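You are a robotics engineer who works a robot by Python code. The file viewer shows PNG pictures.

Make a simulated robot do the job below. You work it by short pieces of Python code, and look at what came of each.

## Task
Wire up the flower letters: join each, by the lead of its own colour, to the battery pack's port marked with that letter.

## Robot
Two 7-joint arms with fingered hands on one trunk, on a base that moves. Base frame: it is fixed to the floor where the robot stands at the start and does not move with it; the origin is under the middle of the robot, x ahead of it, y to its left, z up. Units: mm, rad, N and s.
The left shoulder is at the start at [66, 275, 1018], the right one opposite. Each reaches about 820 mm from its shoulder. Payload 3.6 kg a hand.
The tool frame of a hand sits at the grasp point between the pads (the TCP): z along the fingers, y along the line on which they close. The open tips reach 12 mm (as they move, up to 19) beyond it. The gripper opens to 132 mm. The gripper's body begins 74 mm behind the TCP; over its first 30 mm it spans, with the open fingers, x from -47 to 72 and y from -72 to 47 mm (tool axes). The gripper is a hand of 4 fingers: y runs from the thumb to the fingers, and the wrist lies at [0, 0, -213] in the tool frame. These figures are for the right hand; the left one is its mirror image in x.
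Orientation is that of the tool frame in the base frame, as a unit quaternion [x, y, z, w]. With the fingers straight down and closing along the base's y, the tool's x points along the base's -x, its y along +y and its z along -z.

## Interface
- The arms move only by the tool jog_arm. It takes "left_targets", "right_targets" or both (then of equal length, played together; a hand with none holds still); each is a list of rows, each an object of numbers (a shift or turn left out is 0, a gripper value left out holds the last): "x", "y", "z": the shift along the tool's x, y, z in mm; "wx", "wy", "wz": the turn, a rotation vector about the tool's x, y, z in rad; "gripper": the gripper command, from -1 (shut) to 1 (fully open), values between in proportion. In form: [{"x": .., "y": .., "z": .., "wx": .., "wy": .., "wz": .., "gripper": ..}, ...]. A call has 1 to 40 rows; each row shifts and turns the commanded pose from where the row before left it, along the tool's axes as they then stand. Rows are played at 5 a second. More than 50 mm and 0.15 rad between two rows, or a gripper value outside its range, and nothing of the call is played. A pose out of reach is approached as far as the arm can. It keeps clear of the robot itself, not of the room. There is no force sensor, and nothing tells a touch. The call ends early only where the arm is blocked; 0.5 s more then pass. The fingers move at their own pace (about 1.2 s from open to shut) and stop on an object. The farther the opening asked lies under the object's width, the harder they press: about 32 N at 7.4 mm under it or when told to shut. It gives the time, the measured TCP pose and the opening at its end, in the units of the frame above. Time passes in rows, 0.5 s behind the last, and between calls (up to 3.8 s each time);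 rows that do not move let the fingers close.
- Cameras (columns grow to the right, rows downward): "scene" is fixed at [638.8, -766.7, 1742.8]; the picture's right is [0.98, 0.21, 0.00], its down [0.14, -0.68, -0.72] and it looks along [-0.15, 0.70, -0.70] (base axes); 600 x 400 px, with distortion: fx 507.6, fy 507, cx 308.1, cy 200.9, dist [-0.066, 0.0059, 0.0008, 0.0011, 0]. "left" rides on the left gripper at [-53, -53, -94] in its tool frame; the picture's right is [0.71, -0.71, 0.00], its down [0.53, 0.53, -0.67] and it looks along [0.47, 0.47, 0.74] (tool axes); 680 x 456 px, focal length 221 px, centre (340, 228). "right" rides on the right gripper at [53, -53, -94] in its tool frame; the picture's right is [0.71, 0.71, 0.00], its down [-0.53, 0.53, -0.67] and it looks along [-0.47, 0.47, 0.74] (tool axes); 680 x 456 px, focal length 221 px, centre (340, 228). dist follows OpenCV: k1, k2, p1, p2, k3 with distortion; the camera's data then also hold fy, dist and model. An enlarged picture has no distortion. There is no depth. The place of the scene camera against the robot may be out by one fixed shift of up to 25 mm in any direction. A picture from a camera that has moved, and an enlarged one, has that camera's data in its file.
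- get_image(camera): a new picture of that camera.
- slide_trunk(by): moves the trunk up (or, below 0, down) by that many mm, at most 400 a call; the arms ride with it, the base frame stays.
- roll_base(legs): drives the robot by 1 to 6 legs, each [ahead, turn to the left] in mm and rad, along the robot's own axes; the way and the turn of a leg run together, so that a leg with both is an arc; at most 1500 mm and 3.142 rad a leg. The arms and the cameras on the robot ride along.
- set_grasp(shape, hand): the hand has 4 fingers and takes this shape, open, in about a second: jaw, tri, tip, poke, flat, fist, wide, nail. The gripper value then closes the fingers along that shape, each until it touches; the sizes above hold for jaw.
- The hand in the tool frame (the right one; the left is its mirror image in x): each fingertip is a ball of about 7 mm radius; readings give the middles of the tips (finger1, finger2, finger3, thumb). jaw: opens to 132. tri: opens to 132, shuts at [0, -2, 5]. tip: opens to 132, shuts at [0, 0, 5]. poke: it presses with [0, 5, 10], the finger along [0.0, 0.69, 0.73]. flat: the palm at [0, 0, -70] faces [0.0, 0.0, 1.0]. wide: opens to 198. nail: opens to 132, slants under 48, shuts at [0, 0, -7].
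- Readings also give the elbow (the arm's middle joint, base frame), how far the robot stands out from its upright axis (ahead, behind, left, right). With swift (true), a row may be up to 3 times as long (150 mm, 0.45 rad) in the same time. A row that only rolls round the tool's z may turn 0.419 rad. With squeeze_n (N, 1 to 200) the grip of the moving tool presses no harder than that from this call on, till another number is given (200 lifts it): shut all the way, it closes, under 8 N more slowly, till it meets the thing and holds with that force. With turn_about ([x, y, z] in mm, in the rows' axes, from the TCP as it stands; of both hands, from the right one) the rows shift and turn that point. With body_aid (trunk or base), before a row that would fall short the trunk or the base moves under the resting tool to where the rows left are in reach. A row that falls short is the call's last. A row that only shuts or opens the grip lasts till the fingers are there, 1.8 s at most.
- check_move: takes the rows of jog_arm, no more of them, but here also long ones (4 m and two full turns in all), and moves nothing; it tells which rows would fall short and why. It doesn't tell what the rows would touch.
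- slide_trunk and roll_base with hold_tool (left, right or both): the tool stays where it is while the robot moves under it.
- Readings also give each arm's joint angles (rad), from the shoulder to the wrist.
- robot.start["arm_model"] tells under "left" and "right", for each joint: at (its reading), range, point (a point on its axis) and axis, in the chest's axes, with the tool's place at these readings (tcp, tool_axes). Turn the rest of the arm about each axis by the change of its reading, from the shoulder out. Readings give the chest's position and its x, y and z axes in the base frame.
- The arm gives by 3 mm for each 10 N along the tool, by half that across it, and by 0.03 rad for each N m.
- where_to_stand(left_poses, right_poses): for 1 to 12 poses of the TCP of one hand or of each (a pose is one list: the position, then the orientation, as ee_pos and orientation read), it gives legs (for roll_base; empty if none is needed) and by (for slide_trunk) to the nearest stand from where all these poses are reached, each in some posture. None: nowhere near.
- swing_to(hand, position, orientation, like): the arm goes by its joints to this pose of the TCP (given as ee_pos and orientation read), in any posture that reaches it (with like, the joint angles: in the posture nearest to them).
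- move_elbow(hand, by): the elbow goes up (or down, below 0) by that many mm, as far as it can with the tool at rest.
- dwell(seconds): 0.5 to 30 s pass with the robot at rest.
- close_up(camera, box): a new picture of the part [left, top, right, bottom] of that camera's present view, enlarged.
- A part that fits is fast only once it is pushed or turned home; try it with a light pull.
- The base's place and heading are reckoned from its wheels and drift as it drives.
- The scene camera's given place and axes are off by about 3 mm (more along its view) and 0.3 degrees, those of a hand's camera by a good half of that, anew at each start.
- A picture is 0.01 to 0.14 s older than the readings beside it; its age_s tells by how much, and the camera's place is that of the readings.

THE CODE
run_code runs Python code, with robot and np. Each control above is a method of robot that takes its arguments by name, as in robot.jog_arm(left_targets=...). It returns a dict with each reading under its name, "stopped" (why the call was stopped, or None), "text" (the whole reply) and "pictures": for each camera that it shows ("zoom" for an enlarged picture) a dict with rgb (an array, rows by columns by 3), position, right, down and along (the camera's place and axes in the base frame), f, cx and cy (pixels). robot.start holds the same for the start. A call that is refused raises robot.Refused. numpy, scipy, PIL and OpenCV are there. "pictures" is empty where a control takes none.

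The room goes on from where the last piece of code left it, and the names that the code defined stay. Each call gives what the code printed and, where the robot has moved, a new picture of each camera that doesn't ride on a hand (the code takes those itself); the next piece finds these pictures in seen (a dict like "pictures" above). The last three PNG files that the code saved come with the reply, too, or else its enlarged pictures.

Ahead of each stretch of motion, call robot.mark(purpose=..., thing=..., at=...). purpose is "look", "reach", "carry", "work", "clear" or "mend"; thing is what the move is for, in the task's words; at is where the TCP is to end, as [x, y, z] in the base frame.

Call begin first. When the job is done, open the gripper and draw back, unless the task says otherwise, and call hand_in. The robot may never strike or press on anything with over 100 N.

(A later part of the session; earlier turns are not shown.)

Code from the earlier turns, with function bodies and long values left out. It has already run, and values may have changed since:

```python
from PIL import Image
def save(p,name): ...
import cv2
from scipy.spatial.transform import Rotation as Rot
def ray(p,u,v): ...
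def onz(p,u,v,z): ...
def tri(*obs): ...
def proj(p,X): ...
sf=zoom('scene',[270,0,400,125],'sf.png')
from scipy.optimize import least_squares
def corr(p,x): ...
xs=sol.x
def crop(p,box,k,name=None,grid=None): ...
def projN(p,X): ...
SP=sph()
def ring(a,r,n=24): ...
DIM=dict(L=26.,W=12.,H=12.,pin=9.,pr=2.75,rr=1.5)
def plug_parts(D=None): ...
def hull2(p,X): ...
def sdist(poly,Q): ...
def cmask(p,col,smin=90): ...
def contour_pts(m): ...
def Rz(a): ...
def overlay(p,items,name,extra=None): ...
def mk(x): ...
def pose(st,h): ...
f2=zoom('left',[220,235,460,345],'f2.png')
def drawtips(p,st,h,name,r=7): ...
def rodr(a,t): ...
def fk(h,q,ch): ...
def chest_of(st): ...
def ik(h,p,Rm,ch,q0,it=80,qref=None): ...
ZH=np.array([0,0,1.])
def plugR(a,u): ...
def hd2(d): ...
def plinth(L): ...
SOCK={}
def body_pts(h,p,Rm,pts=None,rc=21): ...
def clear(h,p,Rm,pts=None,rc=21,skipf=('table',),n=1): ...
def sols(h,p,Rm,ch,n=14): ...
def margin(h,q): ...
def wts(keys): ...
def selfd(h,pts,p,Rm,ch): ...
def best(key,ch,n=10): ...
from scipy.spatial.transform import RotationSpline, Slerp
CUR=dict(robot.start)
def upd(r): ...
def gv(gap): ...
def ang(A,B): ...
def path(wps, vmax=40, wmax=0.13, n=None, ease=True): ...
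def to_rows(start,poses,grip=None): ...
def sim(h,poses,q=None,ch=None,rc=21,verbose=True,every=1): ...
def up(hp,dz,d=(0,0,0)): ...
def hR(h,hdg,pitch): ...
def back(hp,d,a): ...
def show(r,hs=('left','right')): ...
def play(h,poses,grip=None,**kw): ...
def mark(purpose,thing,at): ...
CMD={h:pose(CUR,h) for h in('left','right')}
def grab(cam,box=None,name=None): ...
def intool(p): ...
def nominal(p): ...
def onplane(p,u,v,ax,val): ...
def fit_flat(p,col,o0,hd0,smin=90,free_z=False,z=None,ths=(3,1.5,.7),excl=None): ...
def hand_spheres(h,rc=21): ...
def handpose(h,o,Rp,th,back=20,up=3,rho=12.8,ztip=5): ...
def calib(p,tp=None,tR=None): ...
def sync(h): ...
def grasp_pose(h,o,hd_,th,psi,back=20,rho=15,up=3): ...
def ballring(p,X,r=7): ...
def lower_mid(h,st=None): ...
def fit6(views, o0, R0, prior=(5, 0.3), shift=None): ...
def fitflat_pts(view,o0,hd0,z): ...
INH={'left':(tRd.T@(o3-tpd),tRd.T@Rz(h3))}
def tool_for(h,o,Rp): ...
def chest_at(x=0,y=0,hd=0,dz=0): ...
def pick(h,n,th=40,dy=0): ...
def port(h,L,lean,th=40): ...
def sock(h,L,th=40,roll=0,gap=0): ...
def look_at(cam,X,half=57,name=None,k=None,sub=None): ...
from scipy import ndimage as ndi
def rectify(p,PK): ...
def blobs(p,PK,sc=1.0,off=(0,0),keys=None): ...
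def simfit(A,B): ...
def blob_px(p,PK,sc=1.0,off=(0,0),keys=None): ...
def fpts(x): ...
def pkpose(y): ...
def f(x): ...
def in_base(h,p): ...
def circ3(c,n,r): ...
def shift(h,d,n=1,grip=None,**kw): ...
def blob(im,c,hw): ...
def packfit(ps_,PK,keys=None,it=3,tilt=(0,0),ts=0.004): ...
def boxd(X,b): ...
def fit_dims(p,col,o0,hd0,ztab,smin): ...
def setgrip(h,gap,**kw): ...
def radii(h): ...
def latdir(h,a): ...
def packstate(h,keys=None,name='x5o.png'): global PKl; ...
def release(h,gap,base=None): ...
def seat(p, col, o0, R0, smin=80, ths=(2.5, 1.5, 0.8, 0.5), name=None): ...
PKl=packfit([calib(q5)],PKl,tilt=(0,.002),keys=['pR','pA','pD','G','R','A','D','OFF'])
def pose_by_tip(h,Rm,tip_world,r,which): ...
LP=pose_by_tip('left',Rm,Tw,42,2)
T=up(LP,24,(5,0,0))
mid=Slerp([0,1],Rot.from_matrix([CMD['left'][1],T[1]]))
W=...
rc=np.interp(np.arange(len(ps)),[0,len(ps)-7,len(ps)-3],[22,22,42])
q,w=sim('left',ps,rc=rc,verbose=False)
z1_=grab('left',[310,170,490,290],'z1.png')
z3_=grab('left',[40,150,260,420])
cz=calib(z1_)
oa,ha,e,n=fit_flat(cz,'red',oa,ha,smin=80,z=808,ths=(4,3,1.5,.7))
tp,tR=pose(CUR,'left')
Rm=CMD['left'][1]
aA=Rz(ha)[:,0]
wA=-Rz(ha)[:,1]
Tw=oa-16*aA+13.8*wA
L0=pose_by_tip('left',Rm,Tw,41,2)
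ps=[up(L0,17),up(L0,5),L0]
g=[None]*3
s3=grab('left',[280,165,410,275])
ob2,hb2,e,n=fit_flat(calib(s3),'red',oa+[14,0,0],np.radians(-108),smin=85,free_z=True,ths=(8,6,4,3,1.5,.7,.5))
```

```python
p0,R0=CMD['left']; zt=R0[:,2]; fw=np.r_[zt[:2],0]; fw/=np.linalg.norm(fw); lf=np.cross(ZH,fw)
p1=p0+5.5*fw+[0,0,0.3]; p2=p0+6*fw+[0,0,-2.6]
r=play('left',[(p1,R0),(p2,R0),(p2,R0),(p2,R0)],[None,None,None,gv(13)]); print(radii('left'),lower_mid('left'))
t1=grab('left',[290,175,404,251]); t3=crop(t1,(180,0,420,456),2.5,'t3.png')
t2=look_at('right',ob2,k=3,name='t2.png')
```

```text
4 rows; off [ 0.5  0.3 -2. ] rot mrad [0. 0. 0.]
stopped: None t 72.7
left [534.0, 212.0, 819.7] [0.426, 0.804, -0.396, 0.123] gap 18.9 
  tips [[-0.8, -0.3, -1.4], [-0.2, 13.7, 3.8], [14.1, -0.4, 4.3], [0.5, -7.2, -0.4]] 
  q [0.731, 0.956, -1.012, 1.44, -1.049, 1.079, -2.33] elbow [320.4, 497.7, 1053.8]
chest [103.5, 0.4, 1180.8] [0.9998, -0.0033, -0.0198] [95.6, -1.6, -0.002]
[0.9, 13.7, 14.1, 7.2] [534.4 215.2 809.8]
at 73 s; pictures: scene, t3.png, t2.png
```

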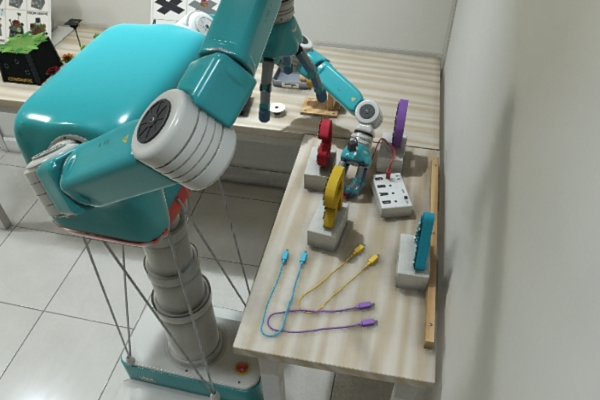

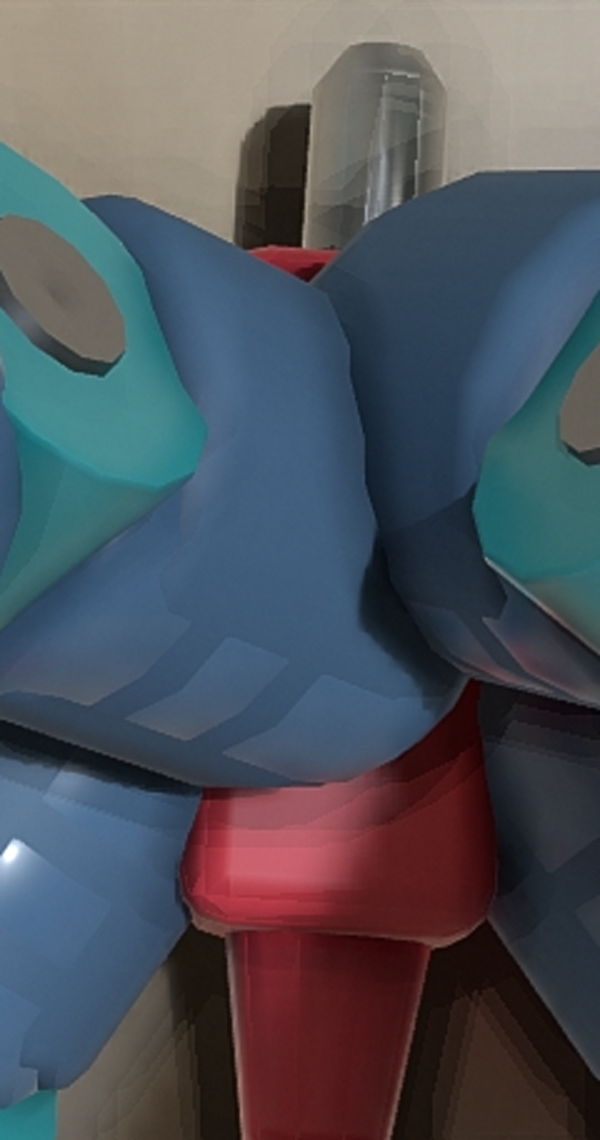

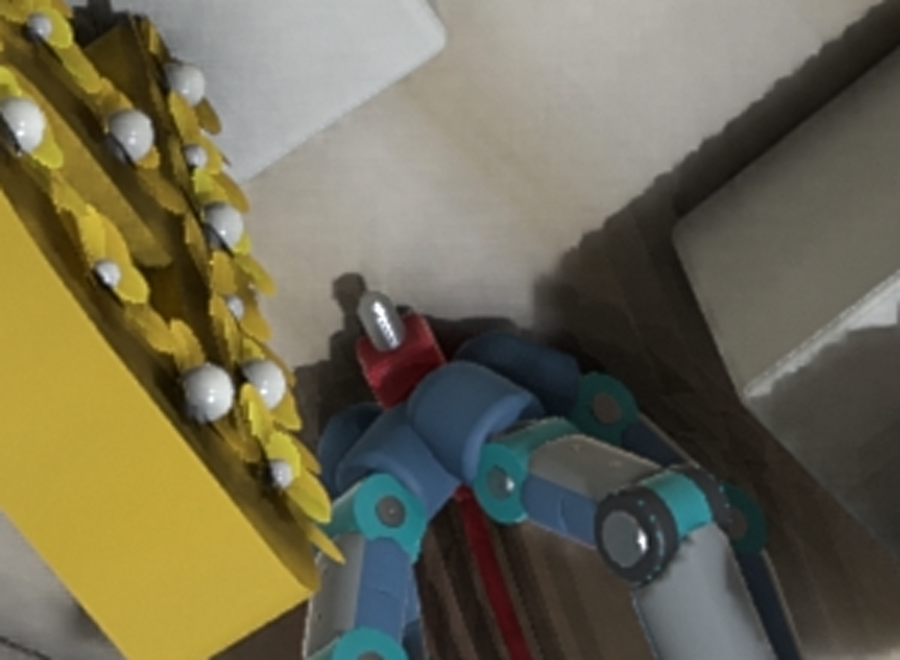

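```python
def record(h,pic,dd,o0,hd0,z,name='t3o.png',wz=.5):
    V=(calib(pic),dd)
    o3,h3,e=fitflat_pts(V,o0,hd0,z); print('plane',o3,np.degrees(h3),e)
    o4,R4,e,_=fit6([V],o3,Rz(h3),prior=(20,.01)); print('size ',o4,Rot.from_matrix(R4).as_euler('ZYX',degrees=True),e)
    o3=(1-wz)*o3+wz*o4; overlay(calib(pic),[(o3,Rz(h3),DIM)],name)
    tp,tR=pic['tp'],pic['tR']; INH[h]=(tR.T@(o3-tp),tR.T@Rz(h3)); print(INH[h][0],'tips in plug frame',(np.array([tp+tR@t for t in pic['tips']])-o3)@Rz(h3))
record('left',t3,dict(pin=[(375,42),(335,58),(313,95),(308,180),(304,240),(415,48),(443,90),(445,170)],body=[(260,247),(320,249),(205,930),(455,940)],cone=[(228,940),(235,1040),(242,1130),(430,955),(412,1050),(392,1135)]),np.array([530,198,807.]),np.radians(-104),807)
sync('left')
oG,aG=SOCK['G']; RG=plugR(aG,ZH)
T=tool_for('left',oG-(9.7+25)*aG,RG)
W=[CMD['left'],up(CMD['left'],45,(8,6,0)),(np.array([545,290,895.]),hR('left',-92,41)),(np.array([515,385,905.]),hR('left',-80,41)),(np.array([420,400,895.]),hR('left',-55,41)),(np.array([355,345,875.]),hR('left',-20,41)),T]
ps=path(W)
for st_ in((96,0,0,180),(0,0,0,180),(0,0,0,240),(96,0,0,330),(40,-10,20,180),(40,-10,20,230)):
    ch=chest_at(st_[0],st_[1],np.radians(st_[2]),st_[3]); q,w=sim('left',ps[8:],ch=ch,rc=12,verbose=False); pts=fk('left',q,ch)[2]
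    print(st_,w,np.round(q,2).tolist(),'mar %.2f self %.0f'%(margin('left',q),selfd('left',pts,*T,ch)),pts[3],np.linalg.norm(fk('left',q,ch)[0]-T[0]).round(1))
```

```text
plane [529.9 198.1 807. ] -104.324714416442 0.1475157259470636
size  [530.  198.5 808.9] [-104.4    0.    -0. ] 0.11209920753946002
[ 0.7 -1.4 18.4] tips in plug frame [[-14.8   0.9  13.3]
 [-18.3  10.2   2.1]
 [-16.7  -9.9   1.6]
 [-11.1  -4.7  15.6]]
(96, 0, 0, 180) (31.5, 'Gp', 'finger') [-0.44, 0.64, -0.61, 2.51, -0.46, -1.17, -3.0] mar 0.00 self 23 [ -1.4 449.6 941.3] 22.2
(0, 0, 0, 180) (31.5, 'Gp', 'finger') [0.79, 1.14, -1.58, 2.44, -0.1, -1.48, -2.07] mar 0.07 self 73 [ 198.8  532.  1088.7] 0.0
(0, 0, 0, 240) (31.5, 'Gp', 'finger') [0.64, 1.05, -1.57, 2.25, -0.22, -1.38, -2.06] mar 0.26 self 74 [ 180.5  522.  1109.5] 0.0
(96, 0, 0, 330) (31.5, 'Gp', 'finger') [-0.36, 0.69, -0.8, 2.07, -0.66, -0.93, -2.6] mar 0.40 self 58 [  23.9  460.1 1086.8] 0.0
(40, -10, 20, 180) (31.5, 'Gp', 'finger') [0.22, 0.74, -0.62, 2.29, -2.86, 1.38, 0.04] mar 0.00 self 93 [-19.7 476.2 948.3] 67.9
(40, -10, 20, 230) (31.5, 'Gp', 'finger') [-0.33, -0.4, 0.01, 2.08, -2.86, 1.0, -1.54] mar 0.00 self -33 [-50.2 127.2 946.5] 20.7
at 73 s; pictures: t3o.png
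```

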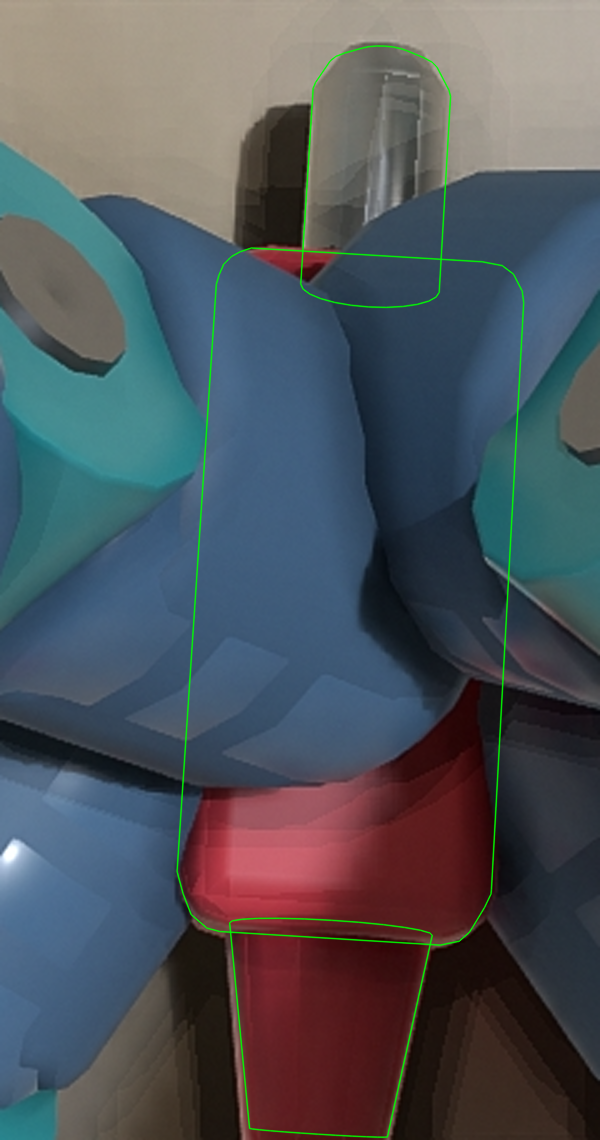

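```python
T=tool_for('left',oG-(9.7+16)*aG,RG)
A1=(np.array([535,372,892.]),hR('left',-68,41))
W=[CMD['left'],up(CMD['left'],40,(8,8,0)),(np.array([548,300,892.]),hR('left',-86,41)),A1]
ps1=path(W); q,w=sim('left',ps1,rc=12,every=3); print(w)
for dx in(0,-35,-70,-105,-140): print(dx,clear('left',A1[0]+[dx,0,0],A1[1],rc=12))
A2=up(A1,0,(-140,0,0))
W=[A2,(np.array([378,335,882.]),hR('left',-35,41)),(np.array([374,292,865.]),hR('left',-8,41)),T]
ps2=path(W); ch=(chest_of(CUR)[0]+[-140,0,0],chest_of(CUR)[1]); q,w=sim('left',ps2,q=q,ch=ch,rc=12,every=2); print(w)
print(robot.check_move(left_targets=to_rows(CMD['left'],ps1+[up(p_,0,(140,0,0)) for p_ in ps2]))['text'])
```

```text
0 [537.  213.  834.6] err 0.000 mar 0.69 self 275 elb [ 323.  500. 1063.] (10.2, 'Dl', 'wrist') [0.75, 0.97, -1.0, 1.45, -1.04, 1.09, -2.31]
3 [547.9 289.5 891.2] err 0.000 mar 0.78 self 309 elb [ 281.  548. 1107.] (37.4, 'Gl', 'finger') [0.68, 1.21, -0.9, 1.57, -0.93, 1.04, -2.22]
6 [537.1 366.  892. ] err 0.000 mar 0.82 self 330 elb [ 220.  580. 1138.] (40.4, 'Gl', 'finger') [0.46, 1.42, -0.8, 1.66, -0.81, 0.82, -2.18]
7 [535. 372. 892.] err 0.000 mar 0.82 self 331 elb [ 214.  582. 1142.] (42.6, 'Gl', 'finger') [0.44, 1.44, -0.79, 1.68, -0.79, 0.79, -2.18]
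(5.3, 'Dl', 'wrist')
0 (42.6, 'Gl', 'finger')
-35 (23.6, 'Gl', 'finger')
-70 (20.5, 'Gl', 'finger')
-105 (26.5, 'Gl', 'finger')
-140 (40.6, 'Gl', 'finger')
0 [393.  369.5 891.6] err 0.000 mar 0.79 self 328 elb [  69.  584. 1147.] (40.2, 'Gl', 'finger') [0.42, 1.46, -0.8, 1.73, -0.8, 0.72, -2.13]
2 [384.8 356.2 888.4] err 0.000 mar 0.58 self 310 elb [  57.  589. 1170.] (38.6, 'Gl', 'finger') [0.41, 1.55, -0.91, 1.94, -0.93, 0.37, -1.84]
4 [378.7 338.4 883.1] err 0.000 mar 0.35 self 257 elb [ 123.  563. 1249.] (34.3, 'Gp', 'finger') [1.44, 1.55, -2.22, 2.13, -0.9, -0.25, -1.58]
6 [375.5 316.3 875.9] err 0.000 mar 0.15 self 198 elb [ 172.  536. 1253.] (32.2, 'Gp', 'finger') [1.56, 1.37, -2.41, 2.27, -0.47, -0.68, -1.73]
8 [374.  292.7 865.4] err 0.000 mar 0.18 self 144 elb [ 221.  501. 1228.] (29.3, 'Gp', 'finger') [1.5, 1.17, -2.34, 2.34, -0.2, -1.07, -1.68]
10 [377.4 277.2 851.4] err 0.000 mar 0.21 self 118 elb [ 253.  468. 1198.] (23.7, 'Gp', 'finger') [1.43, 1.0, -2.22, 2.31, 0.01, -1.32, -1.6]
11 [378.3 275.  848.7] err 0.000 mar 0.22 self 116 elb [ 257.  463. 1193.] (22.5, 'Gp', 'finger') [1.42, 0.98, -2.21, 2.3, 0.04, -1.35, -1.59]
(22.5, 'Gp', 'finger')
every row is in reach
left fingertips at the last pose, as now bent (base frame): [[518.0, 276.0, 853.0], [515.0, 284.0, 841.0], [516.0, 265.0, 841.0], [523.0, 270.0, 855.0]]
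at 73 s; pictures: scene
```

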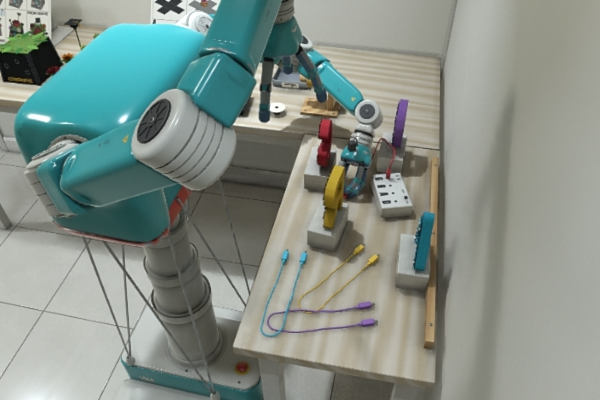

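```python
f2['cam']='L'
X,e=tri((f2,285,143),(corr(sf,xs),119,341)); print(X,e)
for uv in((190,358),(305,366),(315,322)): print(onz(corr(sf,xs),*uv,X[2]-10))
pb=onz(corr(sf,xs),285,340,X[2]-10); o_,d_=ray(corr(sf,xs),288,236); print(pb,o_+d_*(pb[1]+20-o_[1])/d_[1])
W=[CMD['left'],(CMD['left'][0]+[6,8,38],hR('left',-96,41)),(np.array([546,300,892.]),hR('left',-84,41)),A1]
ps1=path(W,vmax=35); q,w=sim('left',ps1,rc=12,verbose=False); print(w)
```

```text
[257.2 550.3 824.1] [1.27, 1.27]
[333.3 548.4 814.1]
[451.4 559.3 814.1]
[448.  641.6 814.1]
[423.  601.5 814.1] [418.8 621.5 923.9]
(13.2, 'pack', 'finger')
at 73 s; pictures: none, as the robot has not moved
```

```python
mark('carry','red lead, second plug, to the G',T[0])
r=play('left',ps1); print(radii('left'))
a_=grab('scene',[270,90,430,200],'a1.png')
r=upd(robot.roll_base(legs=[[-140,0]])); show(r); sync('left'); sync('right')
a_=grab('scene',[270,90,430,200],'a2.png'); a_=grab('left',None,'a3.png')
```

```text
8 rows; off [0.3 0.6 2.3] rot mrad [ 1.6  4.3 -4.8]
stopped: None t 74.8
left [535.3, 372.6, 894.3] [0.183, 0.892, -0.346, 0.226] gap 18.9 
  tips [[-2.0, -0.2, -2.6], [-0.2, 13.7, 3.8], [14.1, -0.4, 4.3], [0.5, -7.2, -0.4]] 
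  q [0.475, 1.464, -0.836, 1.688, -0.759, 0.784, -2.194] elbow [217.2, 578.5, 1148.5]
chest [103.0, -0.2, 1178.1] [0.9998, -0.0033, -0.0203] [95.6, -1.6, -0.002]
[2.0, 13.7, 14.1, 7.2]
stopped: None t 76.7
left [395.2, 373.2, 894.7] [0.184, 0.892, -0.346, 0.225] gap 18.9 
  tips [[-2.0, -0.2, -2.6], [-0.2, 13.7, 3.8], [14.1, -0.4, 4.3], [0.5, -7.2, -0.4]] 
  q [0.475, 1.464, -0.836, 1.688, -0.759, 0.784, -2.192] elbow [76.5, 583.4, 1147.0]
right [303.5, -84.7, 1295.4] [0.002, 1.0, 0.0, -0.001] gap 131.9 
  tips [[71.9, 0.3, 4.1], [-0.4, 72.6, 5.1], [-72.1, 0.1, 4.7], [-0.5, -72.3, 5.1]] 
  q [2.033, 0.735, -0.955, 1.56, 2.145, -2.011, -0.073] elbow [258.4, -335.6, 1371.3]
chest [-35.6, 1.4, 1178.2] [0.9998, -0.0038, -0.0203] [-41.4, 0.5, -0.005]
at 77 s; pictures: scene, a1.png, a2.png, a3.png
```

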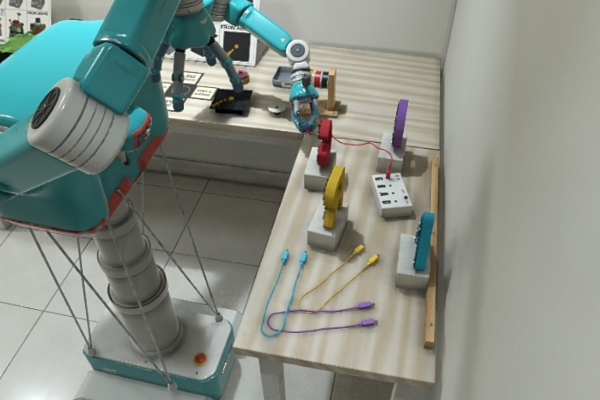

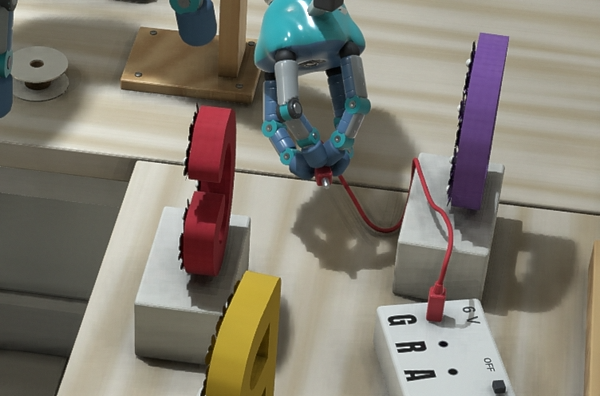

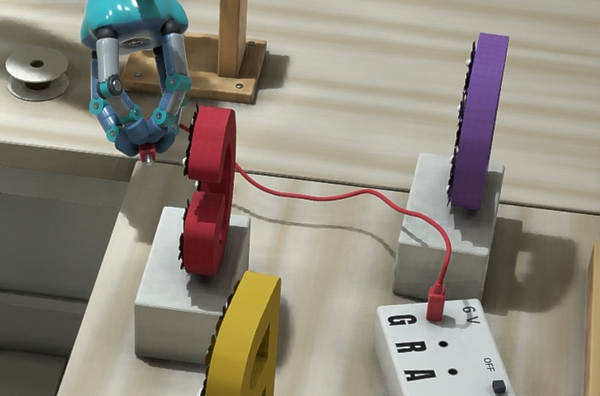

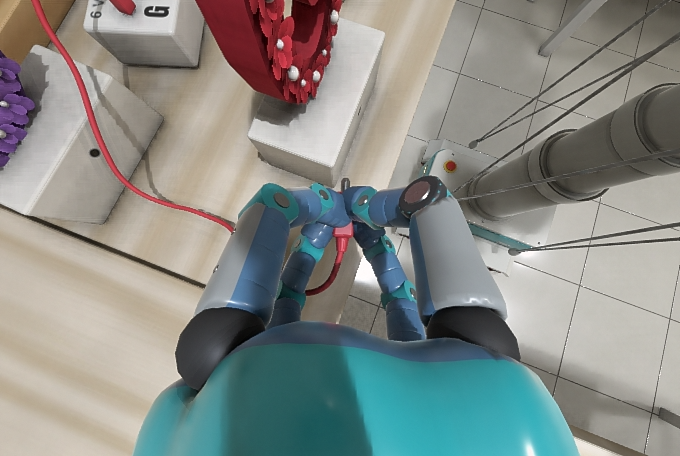

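```python
dD=grab('left',[0,60,200,250])
W=[CMD['left'],(np.array([378,335,882.]),hR('left',-35,41)),(np.array([374,292,865.]),hR('left',-8,41)),T]
ps2=path(W); print(robot.check_move(left_targets=to_rows(CMD['left'],ps2))['text'])
r=play('left',ps2); print(radii('left'))
a3=grab('left',None,'a3.png'); a4=grab('left',[210,70,480,250],'a4.png'); a5=look_at('scene',oG,half=50,name='a5.png')
```

```text
every row is in reach
left fingertips at the last pose, as now bent (base frame): [[378.0, 276.0, 851.0], [375.0, 283.0, 838.0], [376.0, 264.0, 838.0], [383.0, 270.0, 851.0]]
12 rows; off [ 1.2 -0.8 -1. ] rot mrad [-3.6 -1.   4. ]
stopped: None t 80.4
left [379.5, 274.2, 847.7] [-0.386, 0.824, -0.142, 0.39] gap 18.1 
  tips [[-0.8, 0.6, -2.0], [-0.2, 13.7, 3.8], [14.8, 0.0, 3.9], [0.5, -7.2, -0.4]] 
  q [1.141, 1.093, -1.864, 2.309, 0.023, -1.365, -1.859] elbow [219.2, 504.6, 1146.4]
chest [-35.4, -0.7, 1178.2] [0.9998, -0.0038, -0.0201] [-41.1, 0.5, -0.005]
[1.0, 13.7, 14.8, 7.2]
at 80 s; pictures: scene, a3.png, a4.png, a5.png
```

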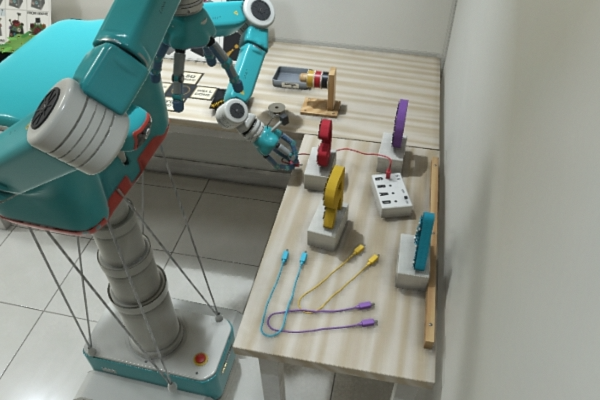

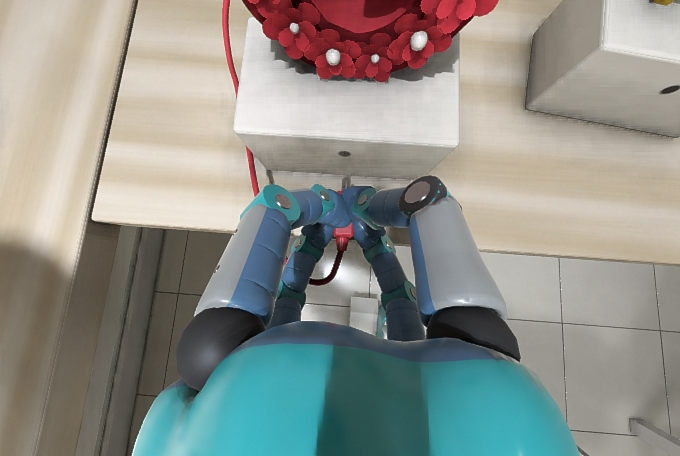

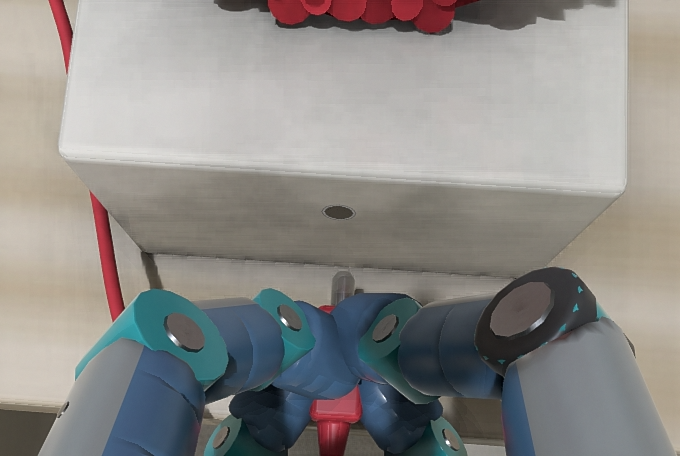

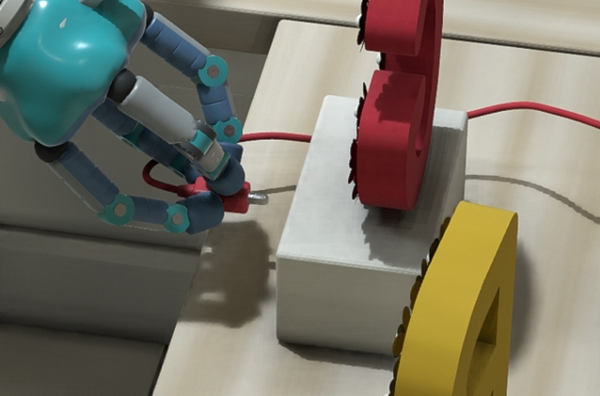

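```python
PD=dict(W=120.,D=70.,H=52.,r=2.0,hs=16.)   # plinth: origin at the socket
def plinth_pts(D=None):
    D=D or PD; r=D['r']
    C=np.array([[a,s,u] for a in(r,D['D']-r) for s in(-D['W']/2+r,D['W']/2-r) for u in(D['hs']-r,D['hs']-D['H']+r)])
    return (C[:,None]+r*SP[None]).reshape(-1,3)
def edge_pts(p,poly,rng_=5,step=6,gmin=4,mask=None):
    im=cv2.GaussianBlur(np.asarray(p['rgb']).astype(np.float32),(0,0),.8); H,Wd=im.shape[:2]; out=[]
    sat=im.max(-1)-im.min(-1)
    for A,B in zip(poly,np.roll(poly,-1,0)):
        L=np.linalg.norm(B-A)
        if L<25: continue
        t=(B-A)/L; nn=np.array([t[1],-t[0]])
        for s in np.arange(6,L-6,step):
            c=A+t*s
            if not(rng_+2<c[0]<Wd-rng_-2 and rng_+2<c[1]<H-rng_-2): continue
            if mask is not None and not mask(c): continue
            k=np.arange(-rng_,rng_+.01,.25); xy=c+k[:,None]*nn
            pr=np.mean([np.stack([ndi.map_coordinates(im[...,ch],(xy+t*j)[:,::-1].T,order=1) for ch in range(3)],1) for j in(-2,0,2)],0)
            if (pr.max(1)-pr.min(1)).max()>48: continue
            g=np.linalg.norm(pr[2:]-pr[:-2],axis=1)*2; i=g.argmax()
            if g[i]>gmin and 0<i<len(g)-1: out.append(c+k[i+1]*nn)
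    return np.array(out)
def dark_center(p,uv,hw):
    u,v=int(round(uv[0])),int(round(uv[1])); g=np.asarray(p['rgb']).astype(float).mean(-1)[v-hw[1]:v+hw[1]+1,u-hw[0]:u+hw[0]+1]
    lo=np.percentile(g,3); hi=np.percentile(g,70); m=np.clip((lo+.6*(hi-lo)-g)/(.3*(hi-lo)),0,1); lab,n=ndi.label(m>0); k=1+np.argmax(ndi.sum(m,lab,range(1,n+1))); cy,cx=ndi.center_of_mass(m*(lab==k))
    return np.array([u-hw[0]+cx,v-hw[1]+cy])
def fit_plinth(p,o0,yaw0,sock_px=None,rngs=(8,4,2.5),free=(),name=None,mask=None,zprior=None):
    x=np.r_[o0,yaw0,0,0,[PD[k] for k in free]]
    def mk(y): return y[:3],Rot.from_rotvec([y[4],y[5],0]).as_matrix()@Rz(y[3]),dict(PD,**dict(zip(free,y[6:])))
    for rg in rngs:
        o,Rm,D=mk(x); E=edge_pts(p,hull2(p,o+plinth_pts(D)@Rm.T),rg,mask=mask); sc_=np.dot(o-p['position'],p['along'])/p['f']
        def f(y):
            o,Rm,D=mk(y); r=[sdist(hull2(p,o+plinth_pts(D)@Rm.T),E)/.7,y[4:6]/.003,(y[:3]-o0)/8]
            if sock_px is not None: r.append((proj(p,o-.3*Rm[:,0])-sock_px)/.15)
            if zprior is not None: r.append([(y[2]-zprior)/.05])
            return np.concatenate(r)
        s=least_squares(f,x,loss='cauchy',x_scale=np.r_[1,1,1,.01,.01,.01,np.ones(len(free))],jac='3-point'); x=s.x
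    o,Rm,D=mk(x); print('plinth',np.round(o,2).tolist(),'yaw %.2f'%np.degrees(x[3]),'tilt',1000*x[4:6],{k:round(D[k],2) for k in free},'n',len(E),'med res %.2f'%np.median(abs(s.fun[:len(E)])*.7))
    if name:
        im=np.asarray(p['rgb']).astype(np.uint8).copy(); cv2.polylines(im,[np.round(hull2(p,o+plinth_pts(D)@Rm.T)*16).astype(np.int32)],True,(0,200,0),1,cv2.LINE_AA,4)
        for e in E: cv2.circle(im,tuple(np.round(e).astype(int)),1,(255,0,255),-1)
        cv2.polylines(im,[np.round(projN(p,circ3(o,Rm[:,0],3.3))*16).astype(np.int32)],True,(255,0,255),1,cv2.LINE_AA,4); Image.fromarray(im).save(name)
    return o,Rm
sp=dark_center(a4,(339,212),(26,14)); print(sp)
oL,RL=fit_plinth(calib(a4),oG+[0,0,0],np.radians(1.4),sp,rngs=(16,10,5,3),free=('H','hs'),name='a4o.png')
oS_,RS_=fit_plinth(corr(a5,xs),oG,np.radians(1.4),None,rngs=(6,4,2.5),free=('W','D','H'),name='a5o.png',zprior=837)
cd=calib(dD); sp2=dark_center(dD,proj(cd,SOCK['D'][0]),(30,30)); fit_plinth(cd,SOCK['D'][0],np.radians(-2.1),sp2,rngs=(12,8,5,3),free=('H','hs','D'),name='dDo.png')
```

```text
[338.3 212. ]
plinth [417.79, 276.51, 839.6] yaw 1.07 tilt [-2.1  0. ] {'H': np.float64(55.1), 'hs': np.float64(17.33)} n 138 med res 0.25
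plinth [418.15, 277.54, 837.0] yaw 0.99 tilt [-0.3 -1.2] {'W': np.float64(119.37), 'D': np.float64(69.88), 'H': np.float64(54.26)} n 77 med res 0.21
plinth [605.58, 391.34, 840.02] yaw -2.70 tilt [-10.3   0.7] {'H': np.float64(54.59), 'hs': np.float64(17.2), 'D': np.float64(66.05)} n 120 med res 0.20
at 80 s; pictures: a4o.png, a5o.png, dDo.png
```

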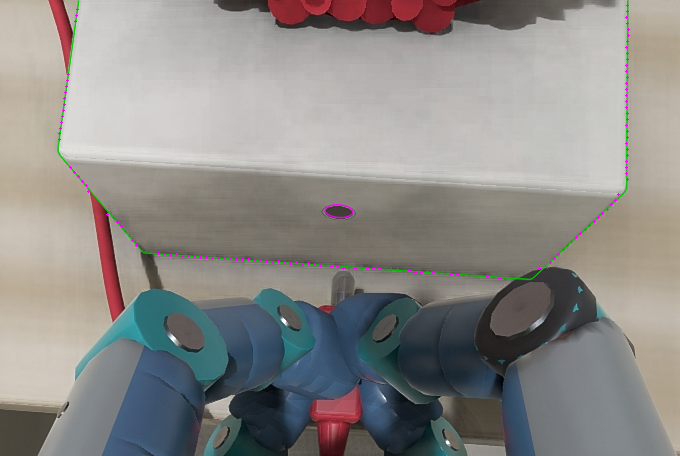

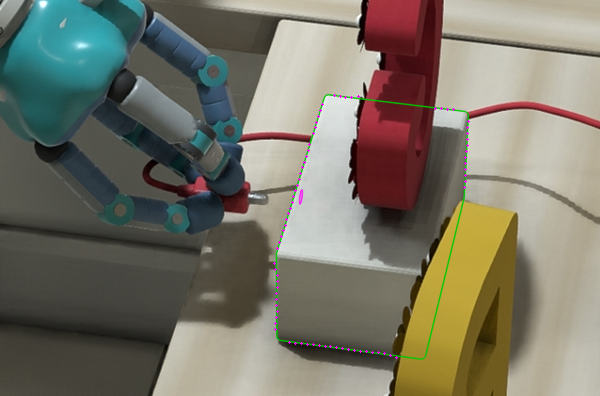

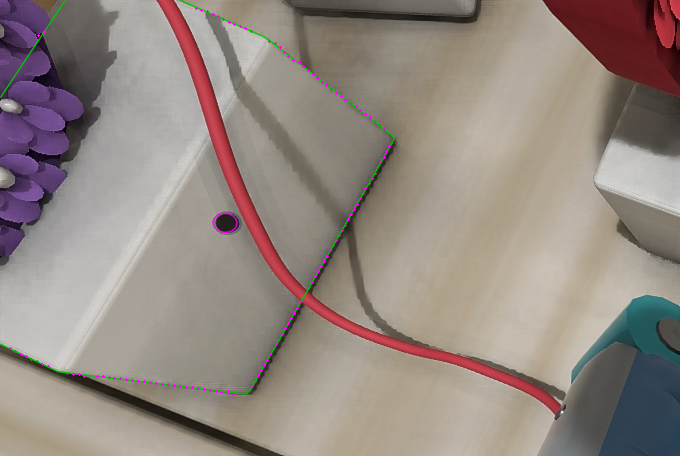

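```python
PD.update(H=55.,hs=17.2)
oL,RL=fit_plinth(calib(a4),oL,np.radians(1.07),sp,rngs=(4,3))
o,Rm=in_base('left',a4); print('hand cam: tip-socket',np.round(RL.T@(o+9.7*Rm[:,0]-oL),2).tolist(),'axis',np.round(RL.T@Rm[:,0],3).tolist())
a6=grab('left',[290,175,404,251]); overlay(calib(a6),[(o,Rm,DIM)],'a6o.png')
cs=corr(a5,xs); oS_,RS_=fit_plinth(cs,np.array([418,276,839.6]),np.radians(1.0),None,rngs=(8,4,2.5),zprior=839.6)
a7=crop(cs,(150,130,330,260),5); 
rel=RL.T@(o-oL); overlay(a7,[(oS_+RS_@rel,RS_@RL.T@Rm,DIM)],'a7o.png',[circ3(oS_,RS_[:,0],3.3)])
```

```text
plinth [417.75, 276.51, 839.71] yaw 1.08 tilt [-2.2 -0.2] {} n 139 med res 0.24
hand cam: tip-socket [-14.31, -1.94, -3.74] axis [1.0, 0.009, 0.001]
plinth [418.98, 273.84, 839.6] yaw 1.37 tilt [-26.    1.7] {} n 76 med res 0.24
at 80 s; pictures: a6o.png, a7o.png
```

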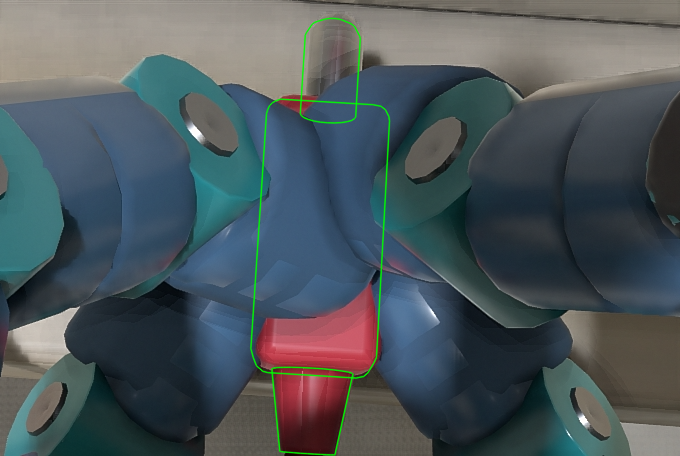

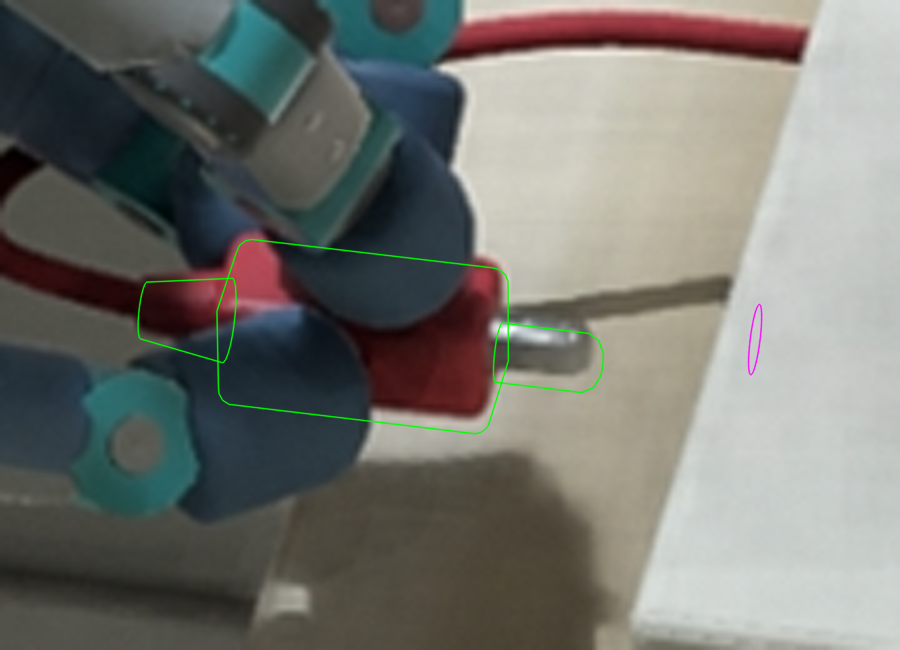

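```python
def fit_plinth(p,o0,yaw0,sock_px=None,rngs=(8,4,2.5),name=None,mask=None,zprior=None,infl=False,ts=.003):
    x=np.r_[o0,yaw0,0,0,0]; PP=plinth_pts()
    def mk(y): return y[:3],Rot.from_rotvec([y[4],y[5],0]).as_matrix()@Rz(y[3])
    for rg in rngs:
        o,Rm=mk(x); E=edge_pts(p,hull2(p,o+PP@Rm.T),rg,mask=mask)
        def f(y):
            o,Rm=mk(y); e=(sdist(hull2(p,o+PP@Rm.T),E)-y[6])/.7
            r=[np.sign(e)*np.sqrt(np.log1p(e*e)),y[4:6]/ts*2,(y[:3]-o0)/8,[y[6]/(1 if infl else .02)]]
            if sock_px is not None: r.append((proj(p,o-.3*Rm[:,0])-sock_px)/.15)
            if zprior is not None: r.append([(y[2]-zprior)/.05])
            return np.concatenate(r)
        s=least_squares(f,x,x_scale=np.r_[1,1,1,.01,.01,.01,1],jac='3-point'); x=s.x
    o,Rm=mk(x); print('plinth',np.round(o,2).tolist(),'yaw %.2f'%np.degrees(x[3]),'tilt',1000*x[4:6],'infl %.2f'%x[6],'n',len(E),'med res %.2f'%np.median(abs(s.fun[:len(E)])*.7))
    if name:
        im=np.asarray(p['rgb']).astype(np.uint8).copy(); cv2.polylines(im,[np.round(hull2(p,o+PP@Rm.T)*16).astype(np.int32)],True,(0,200,0),1,cv2.LINE_AA,4)
        for e in E: cv2.circle(im,tuple(np.round(e).astype(int)),1,(255,0,255),-1)
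        cv2.polylines(im,[np.round(projN(p,circ3(o,Rm[:,0],3.3))*16).astype(np.int32)],True,(255,0,255),1,cv2.LINE_AA,4); Image.fromarray(im).save(name)
    return o,Rm
oS_,RS_=fit_plinth(cs,np.array([418,274,839.6]),np.radians(1.0),None,rngs=(5,3,2.5),zprior=839.6,infl=True,ts=.001)
def on_face(p,uv,o,Rm,ax,val):
    oo,dd=ray(p,*uv); oo=Rm.T@(oo-o); dd=Rm.T@dd; return oo+dd*(val-oo[ax])/dd[ax]
print('scene: pin tip rel socket',on_face(a7,(592,350),oS_,RS_,1,-1.94),'pin root',on_face(a7,(510,342),oS_,RS_,1,-2.0),'relief end',on_face(a7,(143,298),oS_,RS_,1,-2.7))
```

```text
plinth [418.73, 274.1, 839.6] yaw 0.91 tilt [-0.1 -0. ] infl -0.80 n 74 med res 0.27
scene: pin tip rel socket [-14.9  -1.9  -2.5] pin root [-22.7  -2.   -2.7] relief end [-57.8  -2.7  -2.5]
at 80 s; pictures: none, as the robot has not moved
```

```python
po,Ro=INH['left']; INH['left']=(po+Ro@np.array([0,0,1.0]),Ro)
d=RL@np.array([12.5,1.94,2.7]); p0,R0=CMD['left']
r=play('left',[(p0+RL@np.array([5,1.6,2.3]),R0),(p0+RL@np.array([10.5,1.94,2.7]),R0),(p0+d,R0)])
def sockstate(h,oL,RL,name='b4o.png',scene=True,sock=True,mask=None):
    a4=grab(h,[195,90,495,290]); ca=calib(a4)
    sp=dark_center(a4,proj(ca,oL),(24,16)) if sock else None
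    oL,RL=fit_plinth(ca,oL,np.arctan2(RL[1,0],RL[0,0]),sp,rngs=(12,8,4,3),mask=mask)
    o,Rm=in_base(h,a4); print('hand cam: tip-socket',np.round(RL.T@(o+9.7*Rm[:,0]-oL),2).tolist(),'axis',np.round(RL.T@Rm[:,0],3).tolist())
    a6=grab(h,[285,165,410,260]); overlay(calib(a6),[(o,Rm,DIM)],name,[circ3(oL,RL[:,0],3.3)])
    return oL,RL,RL.T@(o-oL),RL.T@Rm
oL,RL,rel,Rrel=sockstate('left',oL,RL,sock=False)
a5=look_at('scene',oG,half=50); cs=corr(a5,xs); a7=crop(cs,(170,130,350,260),5); overlay(a7,[(oS_+RS_@rel,RS_@Rrel,DIM)],'a7o.png',[circ3(oS_,RS_[:,0],3.3)])
```

```text
3 rows; off [ 0.   0.8 -1.1] rot mrad [-3.6 -1.   4. ]
stopped: None t 81.5
left [390.8, 278.0, 850.3] [-0.386, 0.824, -0.142, 0.39] gap 15.6 
  tips [[-2.6, 0.4, -0.5], [-0.2, 13.7, 3.8], [15.5, -0.1, 5.2], [0.1, -6.4, 1.7]] 
  q [1.161, 1.103, -1.855, 2.288, 0.049, -1.33, -1.871] elbow [217.5, 506.6, 1151.7]
chest [-35.4, -0.7, 1178.2] [0.9998, -0.0038, -0.02] [-41.1, 0.5, -0.005]
plinth [417.79, 278.03, 838.48] yaw 1.07 tilt [-0.6  0.1] infl 0.00 n 81 med res 0.27
hand cam: tip-socket [-3.01, 0.11, 1.09] axis [1.0, 0.009, 0.001]
at 82 s; pictures: scene, b4o.png, a7o.png
```

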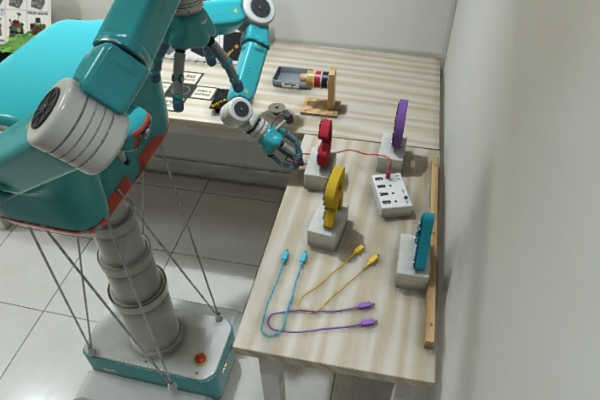

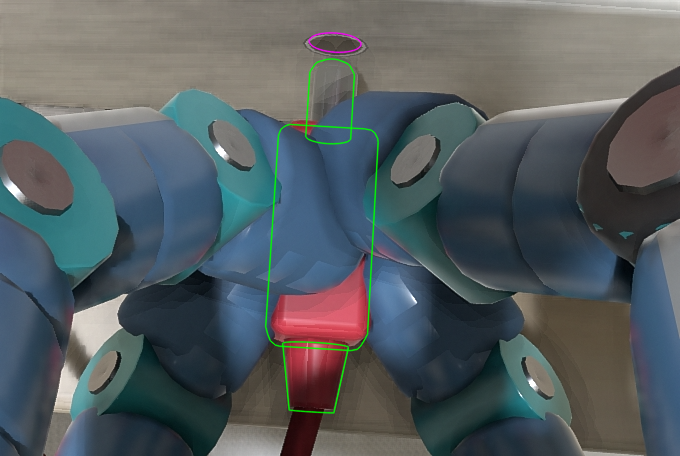

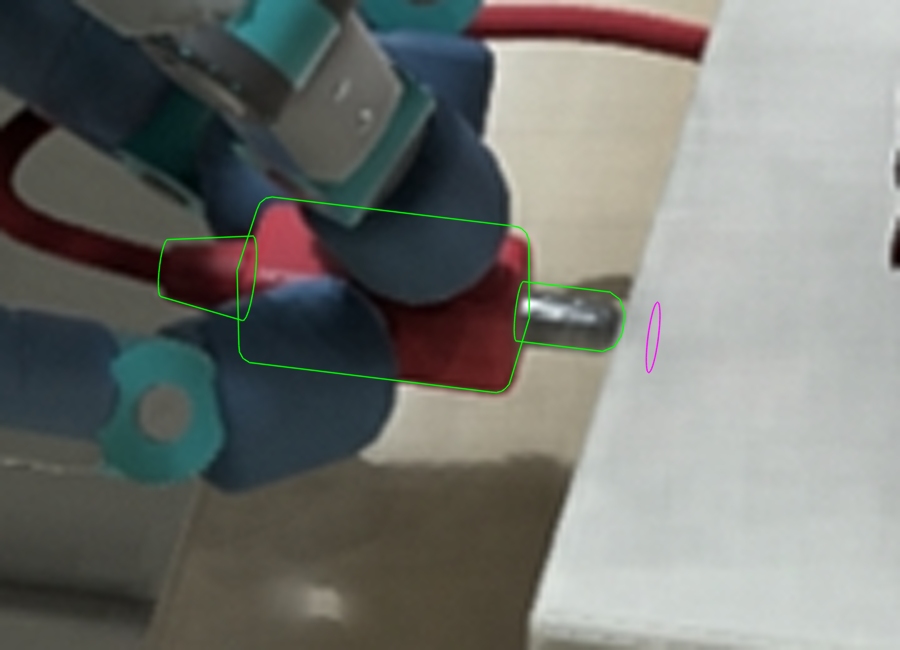

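```python
a_=RL[:,0]; lat=latdir('left',a_); p0,R0=CMD['left']; c=RL@np.array([0,-.1,-.95]); free0=p0+c+a_*12.3
mark('work','red lead, second plug, into the G',free0)
r=play('left',[(p0+c+a_*1.5,R0),(p0+c+a_*5,R0),(p0+c+a_*8.5+.3*lat,R0),(p0+c+a_*12+.6*lat,R0),(p0+c+a_*15+.8*lat,R0)]); print(radii('left'))
oL,RL,rel,Rrel=sockstate('left',oL,RL,sock=False)
a5=look_at('scene',oG,half=50); cs=corr(a5,xs); oS2,RS2=fit_plinth(cs,oS_,np.radians(1.0),None,rngs=(10,5,3,2.5),zprior=839.6,infl=True,ts=.001)
a7=crop(cs,(190,130,370,260),5); overlay(a7,[(oS2+RS2@rel,RS2@Rrel,DIM)],'a7o.png',[circ3(oS2,RS2[:,0],3.3)]); save(a5,'a5.png')
```

```text
5 rows; off [-0.1 -0.   0.4] rot mrad [-0.1 -0.   0.7]
stopped: None t 83.0
left [405.7, 277.4, 850.1] [-0.384, 0.825, -0.141, 0.39] gap 13.1 
  tips [[-12.8, -0.5, 4.4], [0.1, 14.9, 5.9], [14.1, 0.5, 6.2], [0.7, -12.0, 5.0]] 
  q [1.175, 1.094, -1.845, 2.241, 0.073, -1.286, -1.885] elbow [219.8, 502.7, 1154.4]
chest [-35.8, -0.7, 1178.2] [0.9998, -0.0038, -0.0197] [-41.1, 0.5, -0.005]
[12.8, 14.9, 14.1, 12.0]
plinth [416.57, 277.82, 840.13] yaw 0.84 tilt [-0.1 -0.6] infl 0.00 n 75 med res 0.23
hand cam: tip-socket [13.09, -0.56, -0.79] axis [1.0, 0.01, -0.001]
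plinth [423.37, 275.03, 839.6] yaw 0.32 tilt [-0.  0.] infl -1.07 n 65 med res 0.27
at 83 s; pictures: scene, b4o.png, a7o.png, a5.png
```

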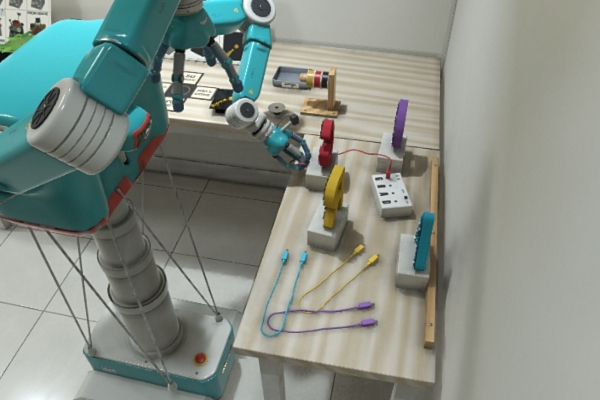

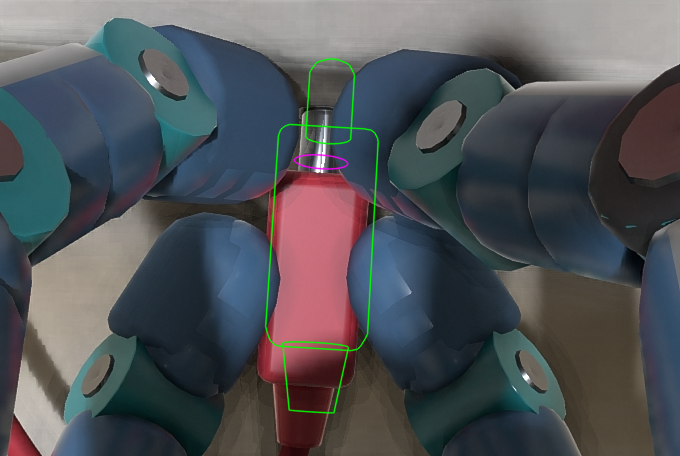

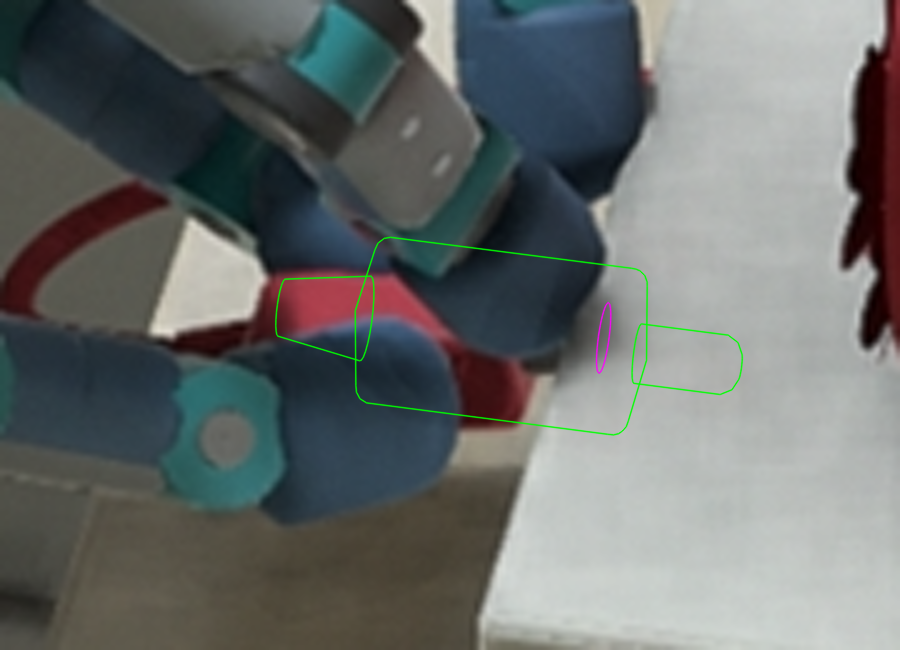

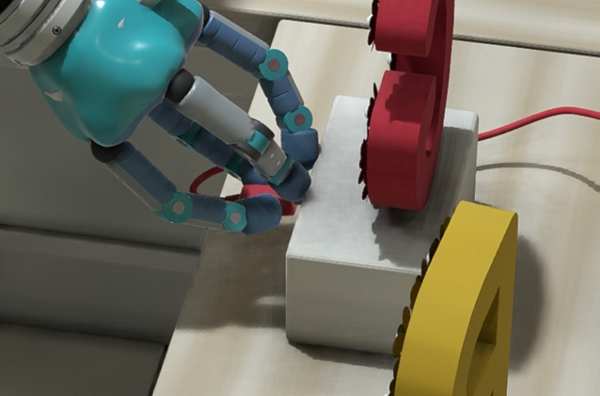

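```python
mark('mend','red lead, second plug',CMD['left'][0]-3*a_)
p0,R0=CMD['left']; p1=p0-3.2*a_-.8*lat
r=play('left',[(p1,R0),(p1,R0)],[None,-1],squeeze_n=20); print(radii('left'))
b6=grab('left',[285,165,410,275],'b6.png'); a5=look_at('scene',oG,half=50); cs=corr(a5,xs); a7=crop(cs,(190,130,370,260),5,'a7.png')
ta=look_at('scene',np.array([460,275,990.]),half=50,name='ta.png'); tb=look_at('right',np.array([460,275,990.]))
```

```text
2 rows; off [ 0.5  0.2 -1.2] rot mrad [-4.5 -2.   1.6]
stopped: None t 84.8
left [403.1, 277.5, 849.3] [-0.385, 0.824, -0.143, 0.39] gap 5.2 
  tips [[-5.9, 0.4, 4.3], [0.8, 14.1, 4.5], [13.0, 0.4, 4.9], [0.3, -2.6, 2.7]] 
  q [1.171, 1.096, -1.847, 2.248, 0.068, -1.293, -1.881] elbow [219.7, 503.5, 1150.5]
chest [-35.3, -0.7, 1178.2] [0.9998, -0.0038, -0.0201] [-41.1, 0.5, -0.005]
[5.9, 14.1, 13.0, 2.6]
at 85 s; pictures: scene, b6.png, a7.png, ta.png
```

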